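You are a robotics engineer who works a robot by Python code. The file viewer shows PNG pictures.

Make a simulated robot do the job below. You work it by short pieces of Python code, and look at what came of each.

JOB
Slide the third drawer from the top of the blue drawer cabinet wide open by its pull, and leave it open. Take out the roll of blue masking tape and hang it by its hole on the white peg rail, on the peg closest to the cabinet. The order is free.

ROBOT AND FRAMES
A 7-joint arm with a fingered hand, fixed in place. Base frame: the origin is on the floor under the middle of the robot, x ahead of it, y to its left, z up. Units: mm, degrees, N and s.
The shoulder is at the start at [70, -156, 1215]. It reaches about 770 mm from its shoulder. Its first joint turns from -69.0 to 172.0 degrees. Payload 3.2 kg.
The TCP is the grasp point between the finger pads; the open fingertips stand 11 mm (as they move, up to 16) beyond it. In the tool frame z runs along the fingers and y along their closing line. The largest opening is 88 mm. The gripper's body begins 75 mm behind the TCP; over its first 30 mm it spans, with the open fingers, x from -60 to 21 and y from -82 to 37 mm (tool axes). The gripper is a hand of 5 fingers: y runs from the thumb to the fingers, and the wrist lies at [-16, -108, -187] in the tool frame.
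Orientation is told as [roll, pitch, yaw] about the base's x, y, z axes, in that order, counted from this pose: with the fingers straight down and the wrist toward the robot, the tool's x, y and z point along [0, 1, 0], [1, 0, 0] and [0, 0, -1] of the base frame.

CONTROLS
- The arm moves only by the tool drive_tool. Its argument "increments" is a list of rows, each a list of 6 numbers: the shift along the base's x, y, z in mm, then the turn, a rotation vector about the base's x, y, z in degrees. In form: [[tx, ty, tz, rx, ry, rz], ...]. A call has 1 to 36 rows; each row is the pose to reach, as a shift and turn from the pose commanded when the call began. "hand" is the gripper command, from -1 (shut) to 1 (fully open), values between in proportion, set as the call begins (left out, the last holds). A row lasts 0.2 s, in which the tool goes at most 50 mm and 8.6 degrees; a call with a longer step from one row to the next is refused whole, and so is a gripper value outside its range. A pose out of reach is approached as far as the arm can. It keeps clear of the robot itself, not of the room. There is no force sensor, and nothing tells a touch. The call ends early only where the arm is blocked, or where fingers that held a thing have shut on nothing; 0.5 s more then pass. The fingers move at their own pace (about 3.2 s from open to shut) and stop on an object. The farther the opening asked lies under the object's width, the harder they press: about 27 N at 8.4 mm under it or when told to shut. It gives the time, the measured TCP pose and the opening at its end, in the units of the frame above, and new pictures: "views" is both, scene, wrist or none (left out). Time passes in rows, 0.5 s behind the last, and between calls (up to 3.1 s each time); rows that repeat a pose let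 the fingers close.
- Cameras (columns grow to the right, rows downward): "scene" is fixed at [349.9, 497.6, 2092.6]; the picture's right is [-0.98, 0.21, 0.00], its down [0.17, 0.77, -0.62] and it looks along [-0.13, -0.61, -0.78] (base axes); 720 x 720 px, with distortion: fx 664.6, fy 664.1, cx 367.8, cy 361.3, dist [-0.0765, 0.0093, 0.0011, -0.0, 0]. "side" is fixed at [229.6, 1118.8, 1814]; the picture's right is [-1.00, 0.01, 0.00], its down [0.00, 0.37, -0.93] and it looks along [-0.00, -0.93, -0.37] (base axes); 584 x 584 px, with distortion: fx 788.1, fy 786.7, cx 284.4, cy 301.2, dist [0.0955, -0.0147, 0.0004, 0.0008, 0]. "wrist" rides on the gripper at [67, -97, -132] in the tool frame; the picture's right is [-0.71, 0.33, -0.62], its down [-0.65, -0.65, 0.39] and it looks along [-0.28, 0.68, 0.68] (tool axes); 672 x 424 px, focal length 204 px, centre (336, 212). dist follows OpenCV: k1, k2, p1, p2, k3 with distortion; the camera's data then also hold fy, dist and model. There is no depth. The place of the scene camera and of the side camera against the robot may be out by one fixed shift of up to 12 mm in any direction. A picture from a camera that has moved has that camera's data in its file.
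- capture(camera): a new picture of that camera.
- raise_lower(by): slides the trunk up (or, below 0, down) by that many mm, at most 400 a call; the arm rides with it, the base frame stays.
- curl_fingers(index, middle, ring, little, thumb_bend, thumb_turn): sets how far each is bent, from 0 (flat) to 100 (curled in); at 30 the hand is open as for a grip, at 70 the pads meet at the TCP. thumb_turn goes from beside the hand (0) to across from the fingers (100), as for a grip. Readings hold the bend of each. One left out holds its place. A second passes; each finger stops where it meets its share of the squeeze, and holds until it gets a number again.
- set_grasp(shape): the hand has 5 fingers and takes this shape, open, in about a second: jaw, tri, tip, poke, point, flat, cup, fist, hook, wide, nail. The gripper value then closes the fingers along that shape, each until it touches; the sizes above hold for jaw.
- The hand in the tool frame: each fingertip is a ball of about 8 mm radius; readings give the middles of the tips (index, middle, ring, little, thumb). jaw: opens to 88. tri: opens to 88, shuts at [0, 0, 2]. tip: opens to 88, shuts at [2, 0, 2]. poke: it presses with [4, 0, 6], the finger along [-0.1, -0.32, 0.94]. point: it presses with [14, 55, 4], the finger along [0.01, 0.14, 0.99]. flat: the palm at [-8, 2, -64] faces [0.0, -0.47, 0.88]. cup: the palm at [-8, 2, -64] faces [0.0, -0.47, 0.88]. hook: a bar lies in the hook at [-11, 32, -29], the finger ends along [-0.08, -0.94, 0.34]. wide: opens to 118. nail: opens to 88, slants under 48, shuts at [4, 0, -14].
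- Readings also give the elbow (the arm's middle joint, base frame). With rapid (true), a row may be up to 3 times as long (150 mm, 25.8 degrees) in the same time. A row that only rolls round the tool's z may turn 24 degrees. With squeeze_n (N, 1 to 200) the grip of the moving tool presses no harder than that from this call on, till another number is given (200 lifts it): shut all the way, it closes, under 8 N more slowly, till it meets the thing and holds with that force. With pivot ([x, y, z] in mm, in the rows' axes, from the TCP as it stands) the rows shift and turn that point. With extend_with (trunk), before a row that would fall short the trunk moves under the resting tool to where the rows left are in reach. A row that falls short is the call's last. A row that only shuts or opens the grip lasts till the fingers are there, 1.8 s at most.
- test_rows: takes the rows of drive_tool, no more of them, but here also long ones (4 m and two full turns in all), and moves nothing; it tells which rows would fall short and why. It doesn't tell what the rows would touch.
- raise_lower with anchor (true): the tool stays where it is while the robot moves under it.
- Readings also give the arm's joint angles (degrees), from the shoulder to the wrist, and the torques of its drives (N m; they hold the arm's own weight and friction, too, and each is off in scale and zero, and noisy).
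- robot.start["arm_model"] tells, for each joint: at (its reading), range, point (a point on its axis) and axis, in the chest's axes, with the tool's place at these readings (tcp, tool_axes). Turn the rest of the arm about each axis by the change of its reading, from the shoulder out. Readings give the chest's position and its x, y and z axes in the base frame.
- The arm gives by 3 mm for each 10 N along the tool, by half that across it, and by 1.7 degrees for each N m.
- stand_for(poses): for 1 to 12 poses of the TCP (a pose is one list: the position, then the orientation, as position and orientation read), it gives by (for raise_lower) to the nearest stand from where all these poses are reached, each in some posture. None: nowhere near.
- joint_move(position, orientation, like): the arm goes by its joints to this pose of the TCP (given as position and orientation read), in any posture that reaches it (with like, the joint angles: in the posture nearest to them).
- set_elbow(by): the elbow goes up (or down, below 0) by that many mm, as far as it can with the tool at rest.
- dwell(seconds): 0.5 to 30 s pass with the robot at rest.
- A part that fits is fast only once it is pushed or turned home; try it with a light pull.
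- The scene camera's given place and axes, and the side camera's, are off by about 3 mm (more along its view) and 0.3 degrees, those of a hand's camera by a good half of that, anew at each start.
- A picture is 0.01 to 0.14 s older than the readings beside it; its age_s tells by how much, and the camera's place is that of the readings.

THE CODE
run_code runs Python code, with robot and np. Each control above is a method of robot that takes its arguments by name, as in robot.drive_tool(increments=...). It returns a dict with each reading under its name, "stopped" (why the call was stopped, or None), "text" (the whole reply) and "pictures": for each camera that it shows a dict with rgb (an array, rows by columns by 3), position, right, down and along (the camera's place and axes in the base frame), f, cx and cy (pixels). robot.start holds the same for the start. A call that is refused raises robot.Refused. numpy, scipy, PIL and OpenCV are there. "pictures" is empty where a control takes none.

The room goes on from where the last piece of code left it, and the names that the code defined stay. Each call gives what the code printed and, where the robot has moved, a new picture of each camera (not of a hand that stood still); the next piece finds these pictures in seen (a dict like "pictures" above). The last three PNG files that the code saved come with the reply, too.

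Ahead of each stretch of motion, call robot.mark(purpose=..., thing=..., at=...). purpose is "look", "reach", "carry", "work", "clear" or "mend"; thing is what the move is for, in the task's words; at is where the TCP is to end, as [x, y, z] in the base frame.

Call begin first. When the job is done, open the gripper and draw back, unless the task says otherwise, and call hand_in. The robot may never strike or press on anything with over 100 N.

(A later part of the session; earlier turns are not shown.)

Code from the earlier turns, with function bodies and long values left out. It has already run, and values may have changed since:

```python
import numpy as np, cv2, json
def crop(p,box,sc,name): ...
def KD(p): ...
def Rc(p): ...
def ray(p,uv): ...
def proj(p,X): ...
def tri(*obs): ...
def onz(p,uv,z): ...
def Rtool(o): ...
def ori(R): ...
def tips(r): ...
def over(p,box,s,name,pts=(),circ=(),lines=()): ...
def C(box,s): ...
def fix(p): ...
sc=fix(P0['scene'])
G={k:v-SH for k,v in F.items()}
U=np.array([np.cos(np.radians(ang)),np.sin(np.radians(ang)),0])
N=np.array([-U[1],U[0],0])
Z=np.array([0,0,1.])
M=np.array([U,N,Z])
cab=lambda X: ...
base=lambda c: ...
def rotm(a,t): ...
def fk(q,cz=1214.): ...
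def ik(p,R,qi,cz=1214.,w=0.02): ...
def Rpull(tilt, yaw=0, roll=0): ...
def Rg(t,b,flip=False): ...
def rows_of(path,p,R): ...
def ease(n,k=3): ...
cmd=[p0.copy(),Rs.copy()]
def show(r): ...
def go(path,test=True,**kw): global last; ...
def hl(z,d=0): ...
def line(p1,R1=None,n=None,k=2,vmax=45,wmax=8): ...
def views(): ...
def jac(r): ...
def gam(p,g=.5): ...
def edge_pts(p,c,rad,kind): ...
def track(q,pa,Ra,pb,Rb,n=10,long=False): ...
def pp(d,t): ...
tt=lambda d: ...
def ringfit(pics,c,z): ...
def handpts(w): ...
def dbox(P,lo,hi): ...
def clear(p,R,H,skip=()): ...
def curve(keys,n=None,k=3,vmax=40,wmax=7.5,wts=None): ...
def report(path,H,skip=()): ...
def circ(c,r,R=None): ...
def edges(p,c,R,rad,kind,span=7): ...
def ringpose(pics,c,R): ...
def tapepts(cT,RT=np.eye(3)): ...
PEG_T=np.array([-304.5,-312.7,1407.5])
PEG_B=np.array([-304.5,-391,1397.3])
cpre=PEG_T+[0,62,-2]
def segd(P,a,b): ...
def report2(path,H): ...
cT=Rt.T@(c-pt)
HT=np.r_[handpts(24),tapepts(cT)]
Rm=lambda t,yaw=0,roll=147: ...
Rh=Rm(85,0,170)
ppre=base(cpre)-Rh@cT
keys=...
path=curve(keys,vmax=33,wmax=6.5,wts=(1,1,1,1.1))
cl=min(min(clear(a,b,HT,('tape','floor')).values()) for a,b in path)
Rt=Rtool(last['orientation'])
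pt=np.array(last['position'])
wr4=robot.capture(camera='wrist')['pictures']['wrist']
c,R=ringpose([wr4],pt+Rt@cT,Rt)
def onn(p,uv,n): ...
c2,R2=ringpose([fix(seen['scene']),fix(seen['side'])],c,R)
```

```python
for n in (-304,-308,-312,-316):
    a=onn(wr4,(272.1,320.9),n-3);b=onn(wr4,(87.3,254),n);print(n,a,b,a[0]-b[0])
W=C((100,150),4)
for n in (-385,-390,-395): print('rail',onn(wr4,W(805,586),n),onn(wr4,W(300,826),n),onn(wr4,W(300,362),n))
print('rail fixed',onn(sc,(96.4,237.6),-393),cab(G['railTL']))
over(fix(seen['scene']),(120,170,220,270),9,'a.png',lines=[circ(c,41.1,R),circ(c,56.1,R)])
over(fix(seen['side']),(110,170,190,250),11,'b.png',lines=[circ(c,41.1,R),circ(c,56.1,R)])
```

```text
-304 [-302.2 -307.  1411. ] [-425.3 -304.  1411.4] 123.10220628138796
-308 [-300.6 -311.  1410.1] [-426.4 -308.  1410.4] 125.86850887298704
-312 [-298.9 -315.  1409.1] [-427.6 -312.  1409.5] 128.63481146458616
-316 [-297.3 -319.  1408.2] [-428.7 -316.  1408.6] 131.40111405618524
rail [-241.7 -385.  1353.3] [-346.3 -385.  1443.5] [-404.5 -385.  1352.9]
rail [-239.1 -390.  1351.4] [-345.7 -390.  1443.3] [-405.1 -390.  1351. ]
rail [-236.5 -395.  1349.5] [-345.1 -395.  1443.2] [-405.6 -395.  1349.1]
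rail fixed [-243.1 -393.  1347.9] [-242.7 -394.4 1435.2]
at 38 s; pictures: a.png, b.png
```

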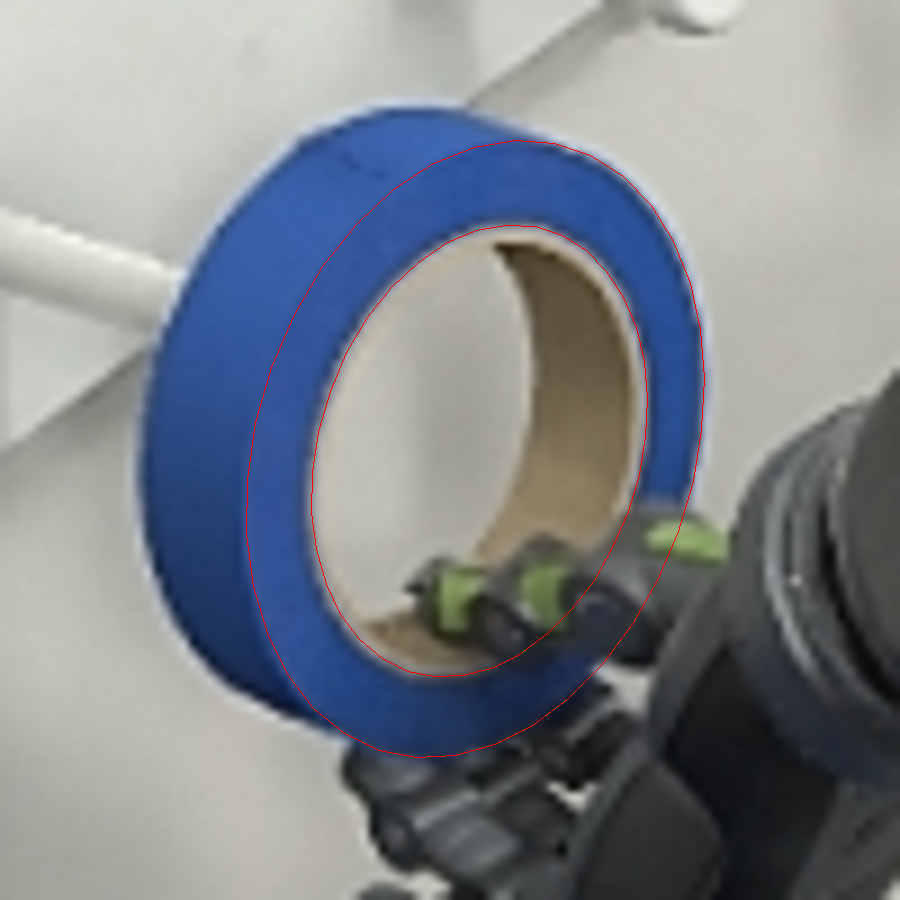

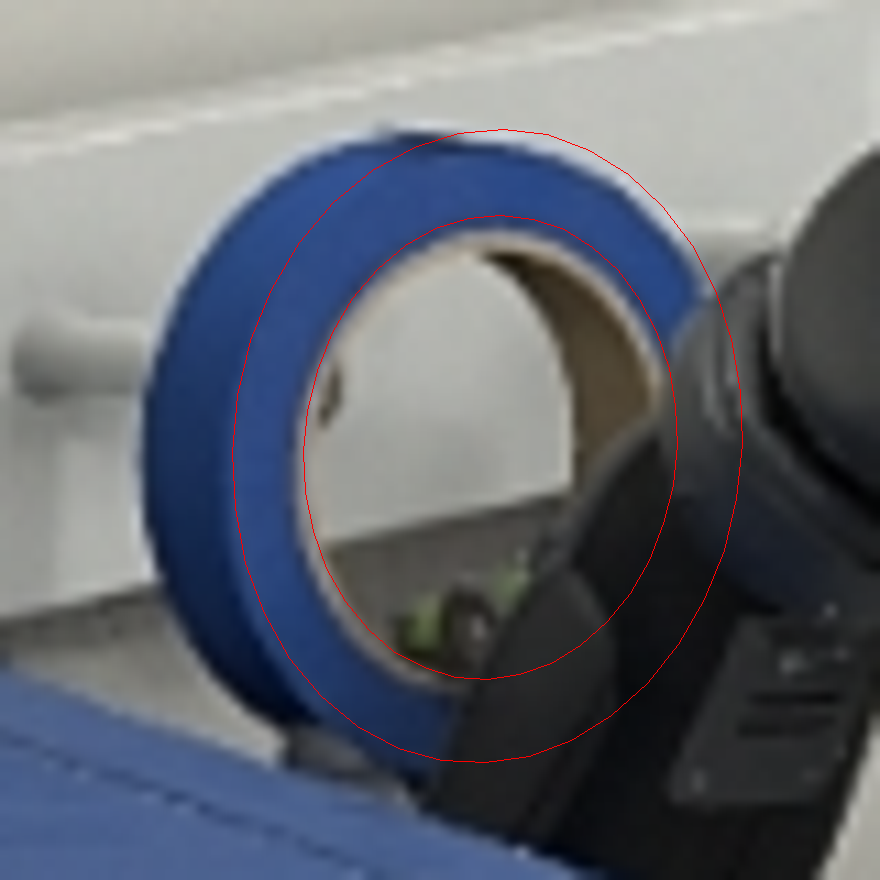

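```python
cT=Rt.T@(c-pt);off=cmd[0]-c
keys=[(base(k)+off,Rh) for k in ([-301.5,-285,1400],[-301.5,-323,1398],[-301.5,-339,1387],[-301.5,-341,1375.5])]
path=curve(keys,vmax=15,k=2,wts=(1,1,1.3,1.8))
for a,b in path: print(cab(a-off))
robot.mark(purpose='carry',thing='roll of blue masking tape onto the peg closest to the cabinet',at=[float(x) for x in path[-1][0]])
go(path);views()
Rt=Rtool(last['orientation']);pt=np.array(last['position'])
wr5=robot.capture(camera='wrist')['pictures']['wrist']
c5,R5=ringpose([wr5],pt+Rt@cT,Rt);print(Rt.T@(c5-pt),Rt.T@R5[:,2]*57.3,cab(c5))
crop(wr5,(170,200,420,424),4,'c.png')
```

```text
[-301.8 -257.7 1404.4]
[-301.6 -270.6 1401.8]
[-301.5 -283.7 1400.1]
[-301.5 -297.4 1399.3]
[-301.5 -311.3 1398.9]
[-301.5 -323.1 1398. ]
[-301.5 -333.4 1393.4]
[-301.5 -339.2 1386.4]
[-301.5 -340.8 1379.3]
[-301.5 -341.  1375.5]
stopped None t 40.4 cab [-291.1 -342.  1327.8] err [0.6 1.1 1.6] rot [-0.2 -0.1  0. ] w 9.0
  q [126.1, 68.5, 88.7, 85.9, 62.7, 90.9, 58.5] tau [8.05, -5.07, 4.55, -0.38, -0.21, -0.26, -0.08] elbow [-512.6  -34.1 1285.2] chest 1215.1
  bend [66.0, 68.0, 72.0, 56.0, 64.0, 100.0] [[8.9, 12.9, 2.2], [-10.0, 9.2, 3.2], [-27.8, 2.8, -1.1], [-43.8, 25.1, -12.2], [0.0, -14.7, 2.2]]
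scene box 20 130
side box 5 130
fit med 0.17 [49, 52]
[  6.4 -50.8  -5.5] [-1.7  1.3 57.3] [-306.4 -340.6 1377. ]
at 40 s; pictures: scene, wrist, side, a.png, b.png, c.png
```

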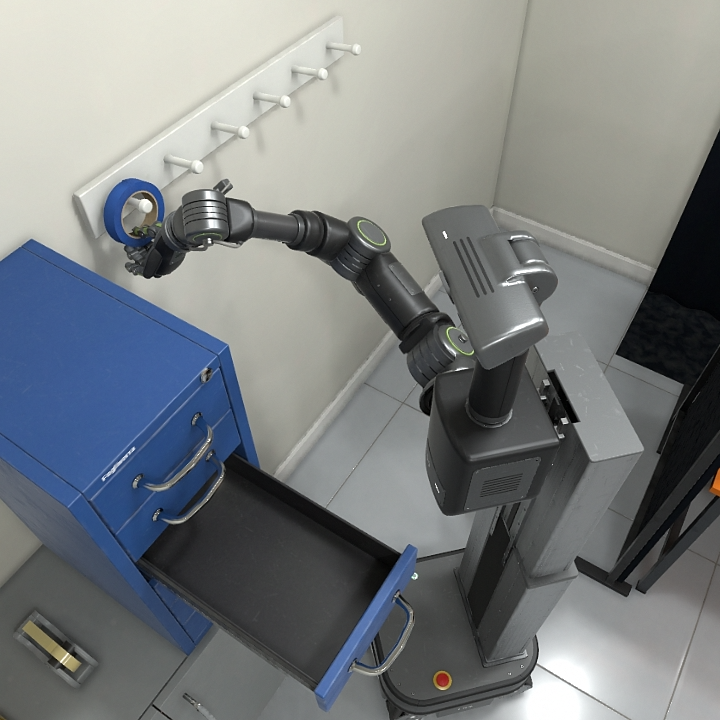

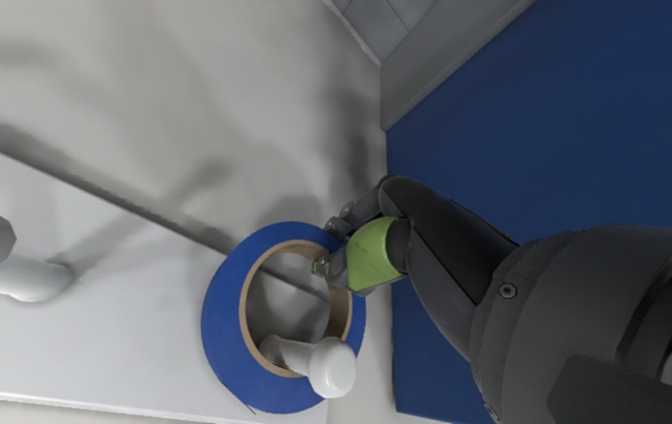

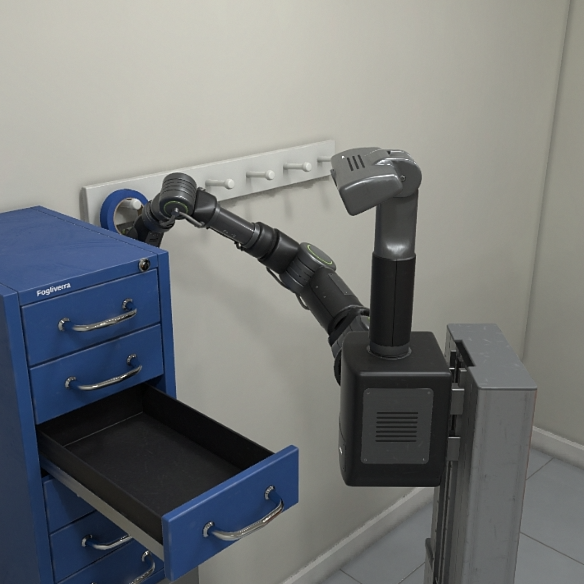

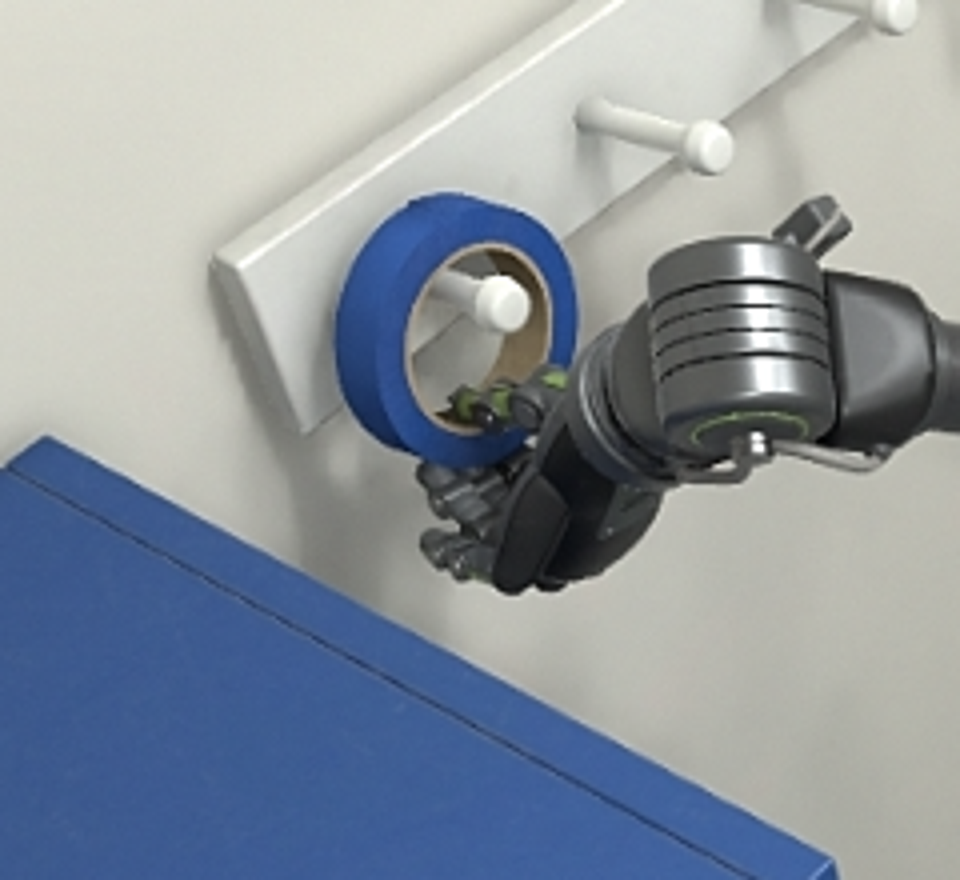

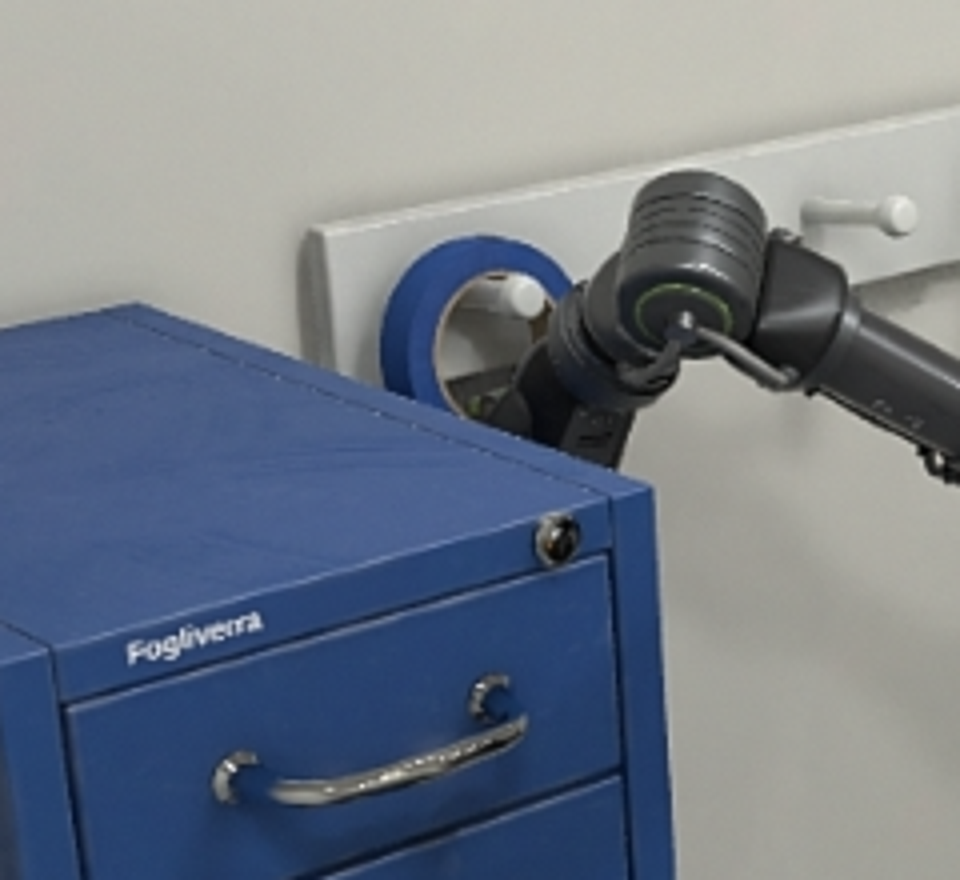

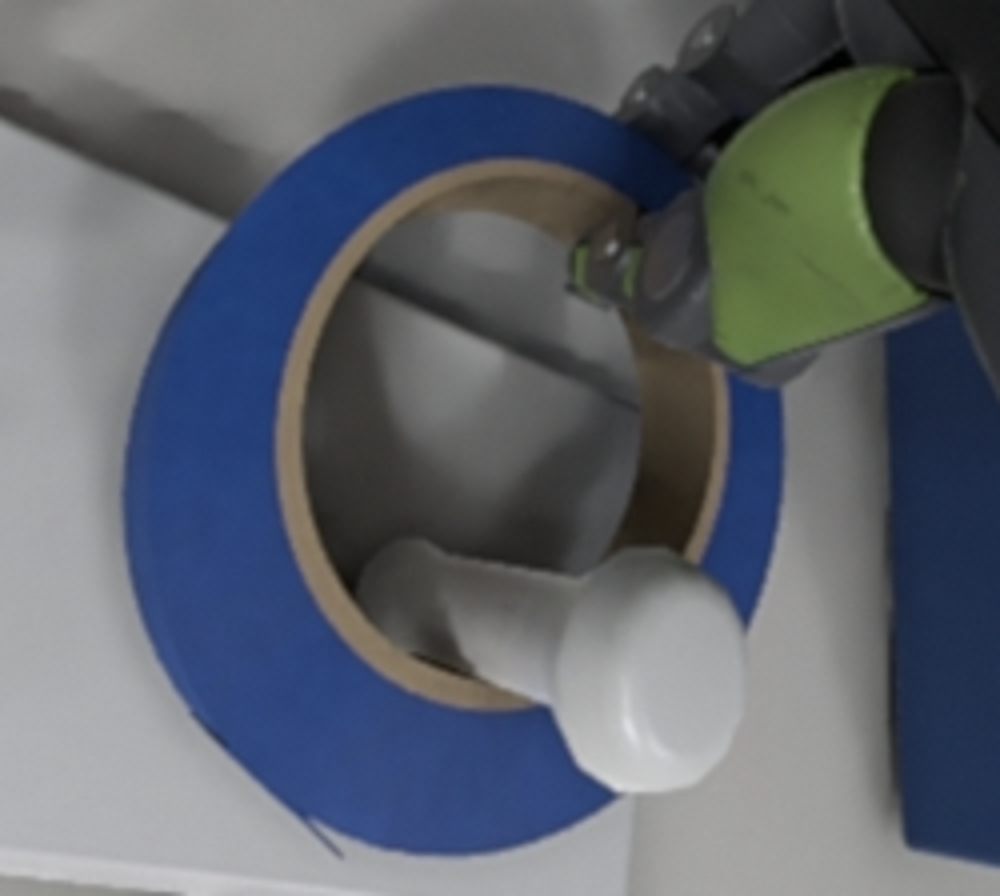

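```python
pend=cmd[0]+150*N+np.array([0,0,-2.])
robot.mark(purpose='clear',thing='roll of blue masking tape',at=[float(x) for x in pend])
r=go([(cmd[0],cmd[1])],hand=-0.1,views='wrist')
assert last['grip_width']>30
Rt=Rtool(last['orientation']);pt=np.array(last['position'])
c6,R6=ringpose([r['pictures']['wrist']],c5,R5);ct=Rt.T@(c6-pt);print(ct,Rt.T@R6[:,2]*57.3,cab(c6))
assert np.linalg.norm(ct[:2]-[0,-29])<27
go(line(pend,n=8,k=4));views()
```

```text
stopped None t 43.0 cab [-292.3 -342.3 1326.5] err [-0.6  0.8  0.3] rot [-0.1 -0.2  0.2] w 37.3
  q [126.0, 68.5, 88.6, 85.9, 62.7, 91.0, 58.6] tau [9.85, -5.62, 5.51, 0.05, -0.64, -0.48, -0.06] elbow [-512.6  -34.1 1285.2] chest 1215.0
  bend [53.0, 51.0, 52.0, 52.0, 53.0, 100.0] [[8.1, 26.1, 3.1], [-9.1, 28.6, 4.6], [-26.9, 27.2, 0.8], [-44.2, 29.4, -12.9], [0.2, -27.8, 2.7]]
fit med 0.2 [47, 52]
[ -0.3 -50.1  -1.1] [-3.9  2.3 57.1] [-300.9 -345.5 1375.8]
stopped None t 45.3 cab [-290.7 -191.6 1325.5] err [1.  1.5 1.3] rot [-0.1 -0.2  0. ] w 37.3
  q [133.1, 75.7, 92.4, 117.9, 70.8, 110.0, 77.6] tau [6.58, -5.2, 4.4, -2.2, -0.79, -0.33, -0.06] elbow [-542.4  -18.1 1277.1] chest 1215.0
  bend [53.0, 51.0, 52.0, 52.0, 53.0, 100.0] [[8.1, 26.1, 3.1], [-9.1, 28.6, 4.6], [-26.9, 27.2, 0.8], [-44.2, 29.4, -12.9], [0.2, -27.8, 2.7]]
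scene box 86 163
side box 51 147
at 45 s; pictures: scene, wrist, side, a.png, b.png
```

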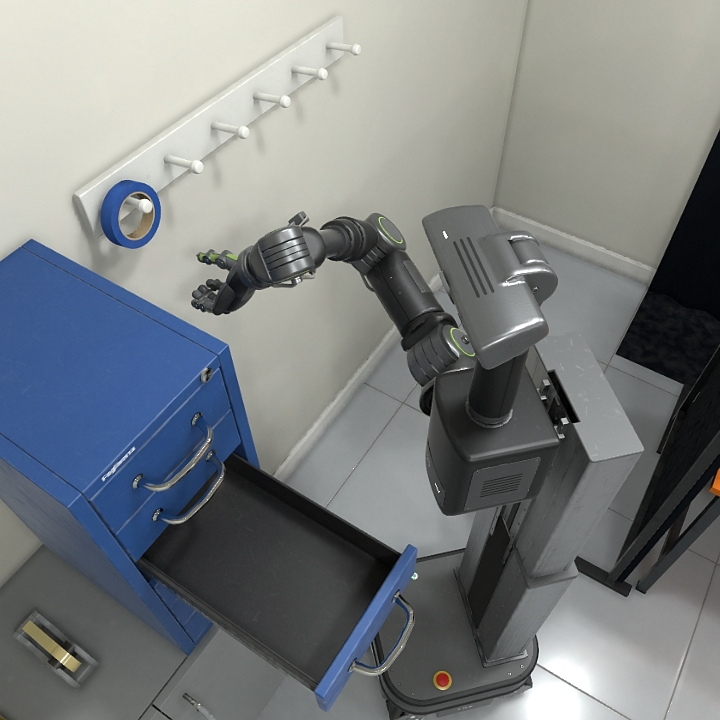

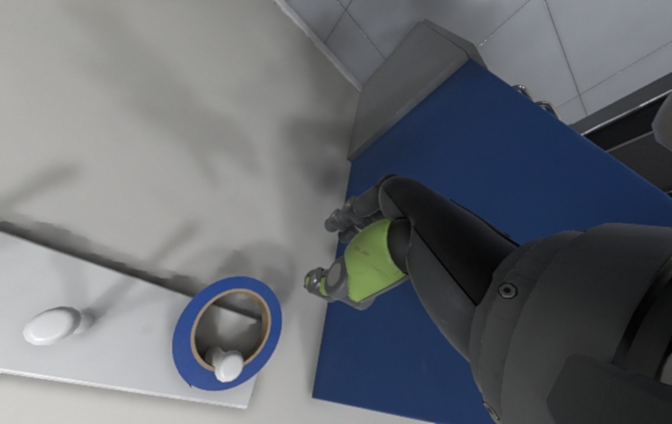

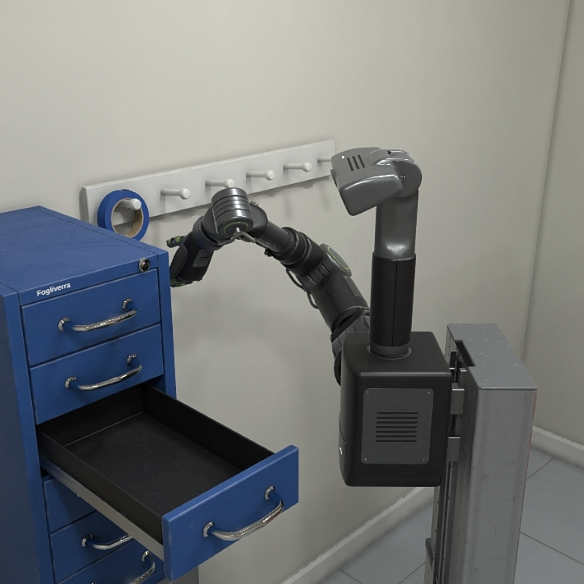

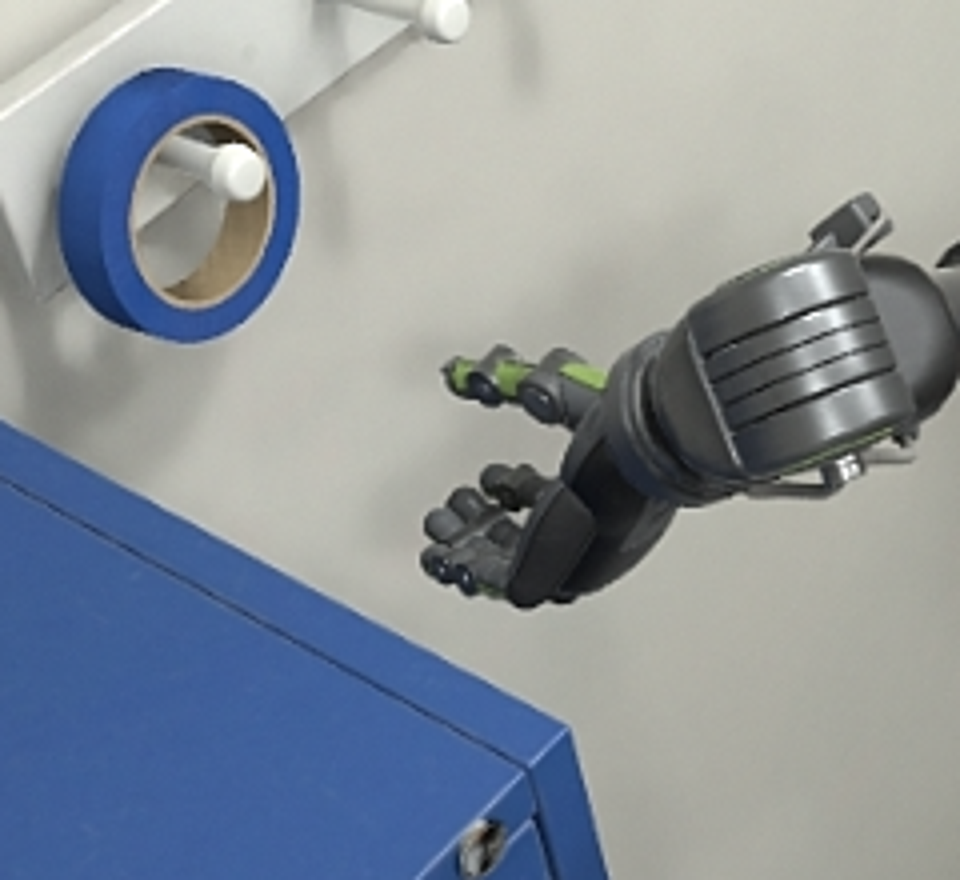

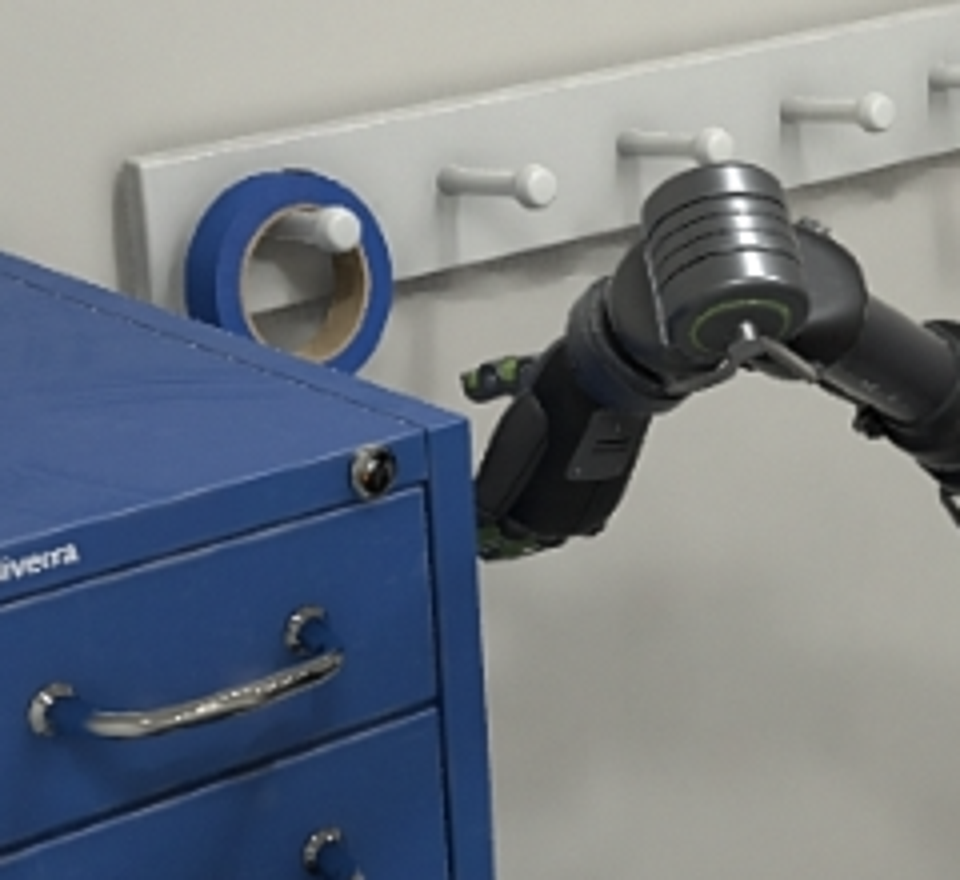

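```python
ca,_=ringpose([seen['wrist']],c6,R6)
pend=cmd[0]+25*N+np.array([0,0,-12.])
robot.mark(purpose='clear',thing='roll of blue masking tape',at=[float(x) for x in pend])
r=go(line(pend,n=6,k=2),hand=1,views='both')
cb,_=ringpose([r['pictures']['wrist']],c6,R6);print(cab(ca),cab(cb))
s_=fix(r['pictures']['scene']);d_=fix(robot.capture(camera='side')['pictures']['side'])
print('drawer front corner',cab(tri((s_,(417,548.5)),(d_,(298.5,448)))[0]))
```

```text
fit med 0.29 [47, 72]
stopped None t 46.9 cab [-291.5 -167.6 1312.6] err [0.2 0.5 0.4] rot [-0.  -0.2 -0.1] w 87.3
  q [133.5, 77.1, 92.7, 124.0, 72.9, 112.0, 82.3] tau [6.96, -4.19, 4.63, -2.07, -0.69, -0.21, -0.11] elbow [-547.   -19.2 1274.7] chest 1215.0
  bend [30.0, 30.0, 30.0, 30.0, 30.0, 97.0] [[8.0, 49.4, -0.1], [-9.9, 52.6, 2.6], [-29.0, 51.1, -1.3], [-46.4, 47.0, -20.1], [-0.7, -53.6, 3.1]]
fit med 0.25 [40, 72]
[-301.7 -345.4 1374.8] [-300.5 -345.8 1374.6]
drawer front corner [-113.3  317.4 1202. ]
at 47 s; pictures: scene, wrist, side
```

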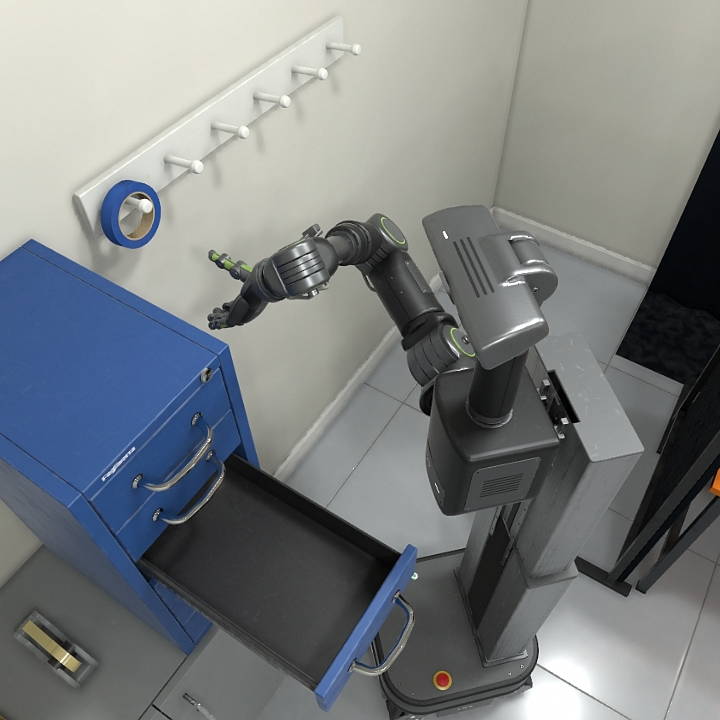

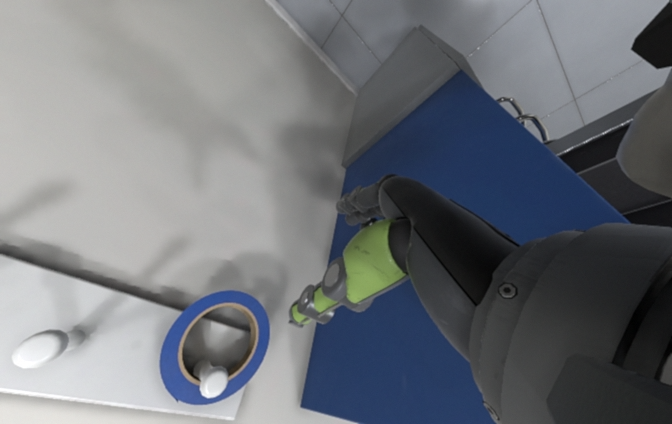

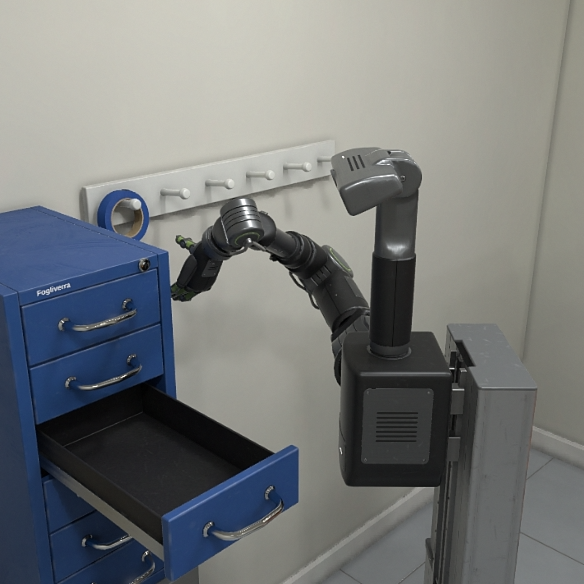

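Request:
hand_in()

```text
Handed in.
```

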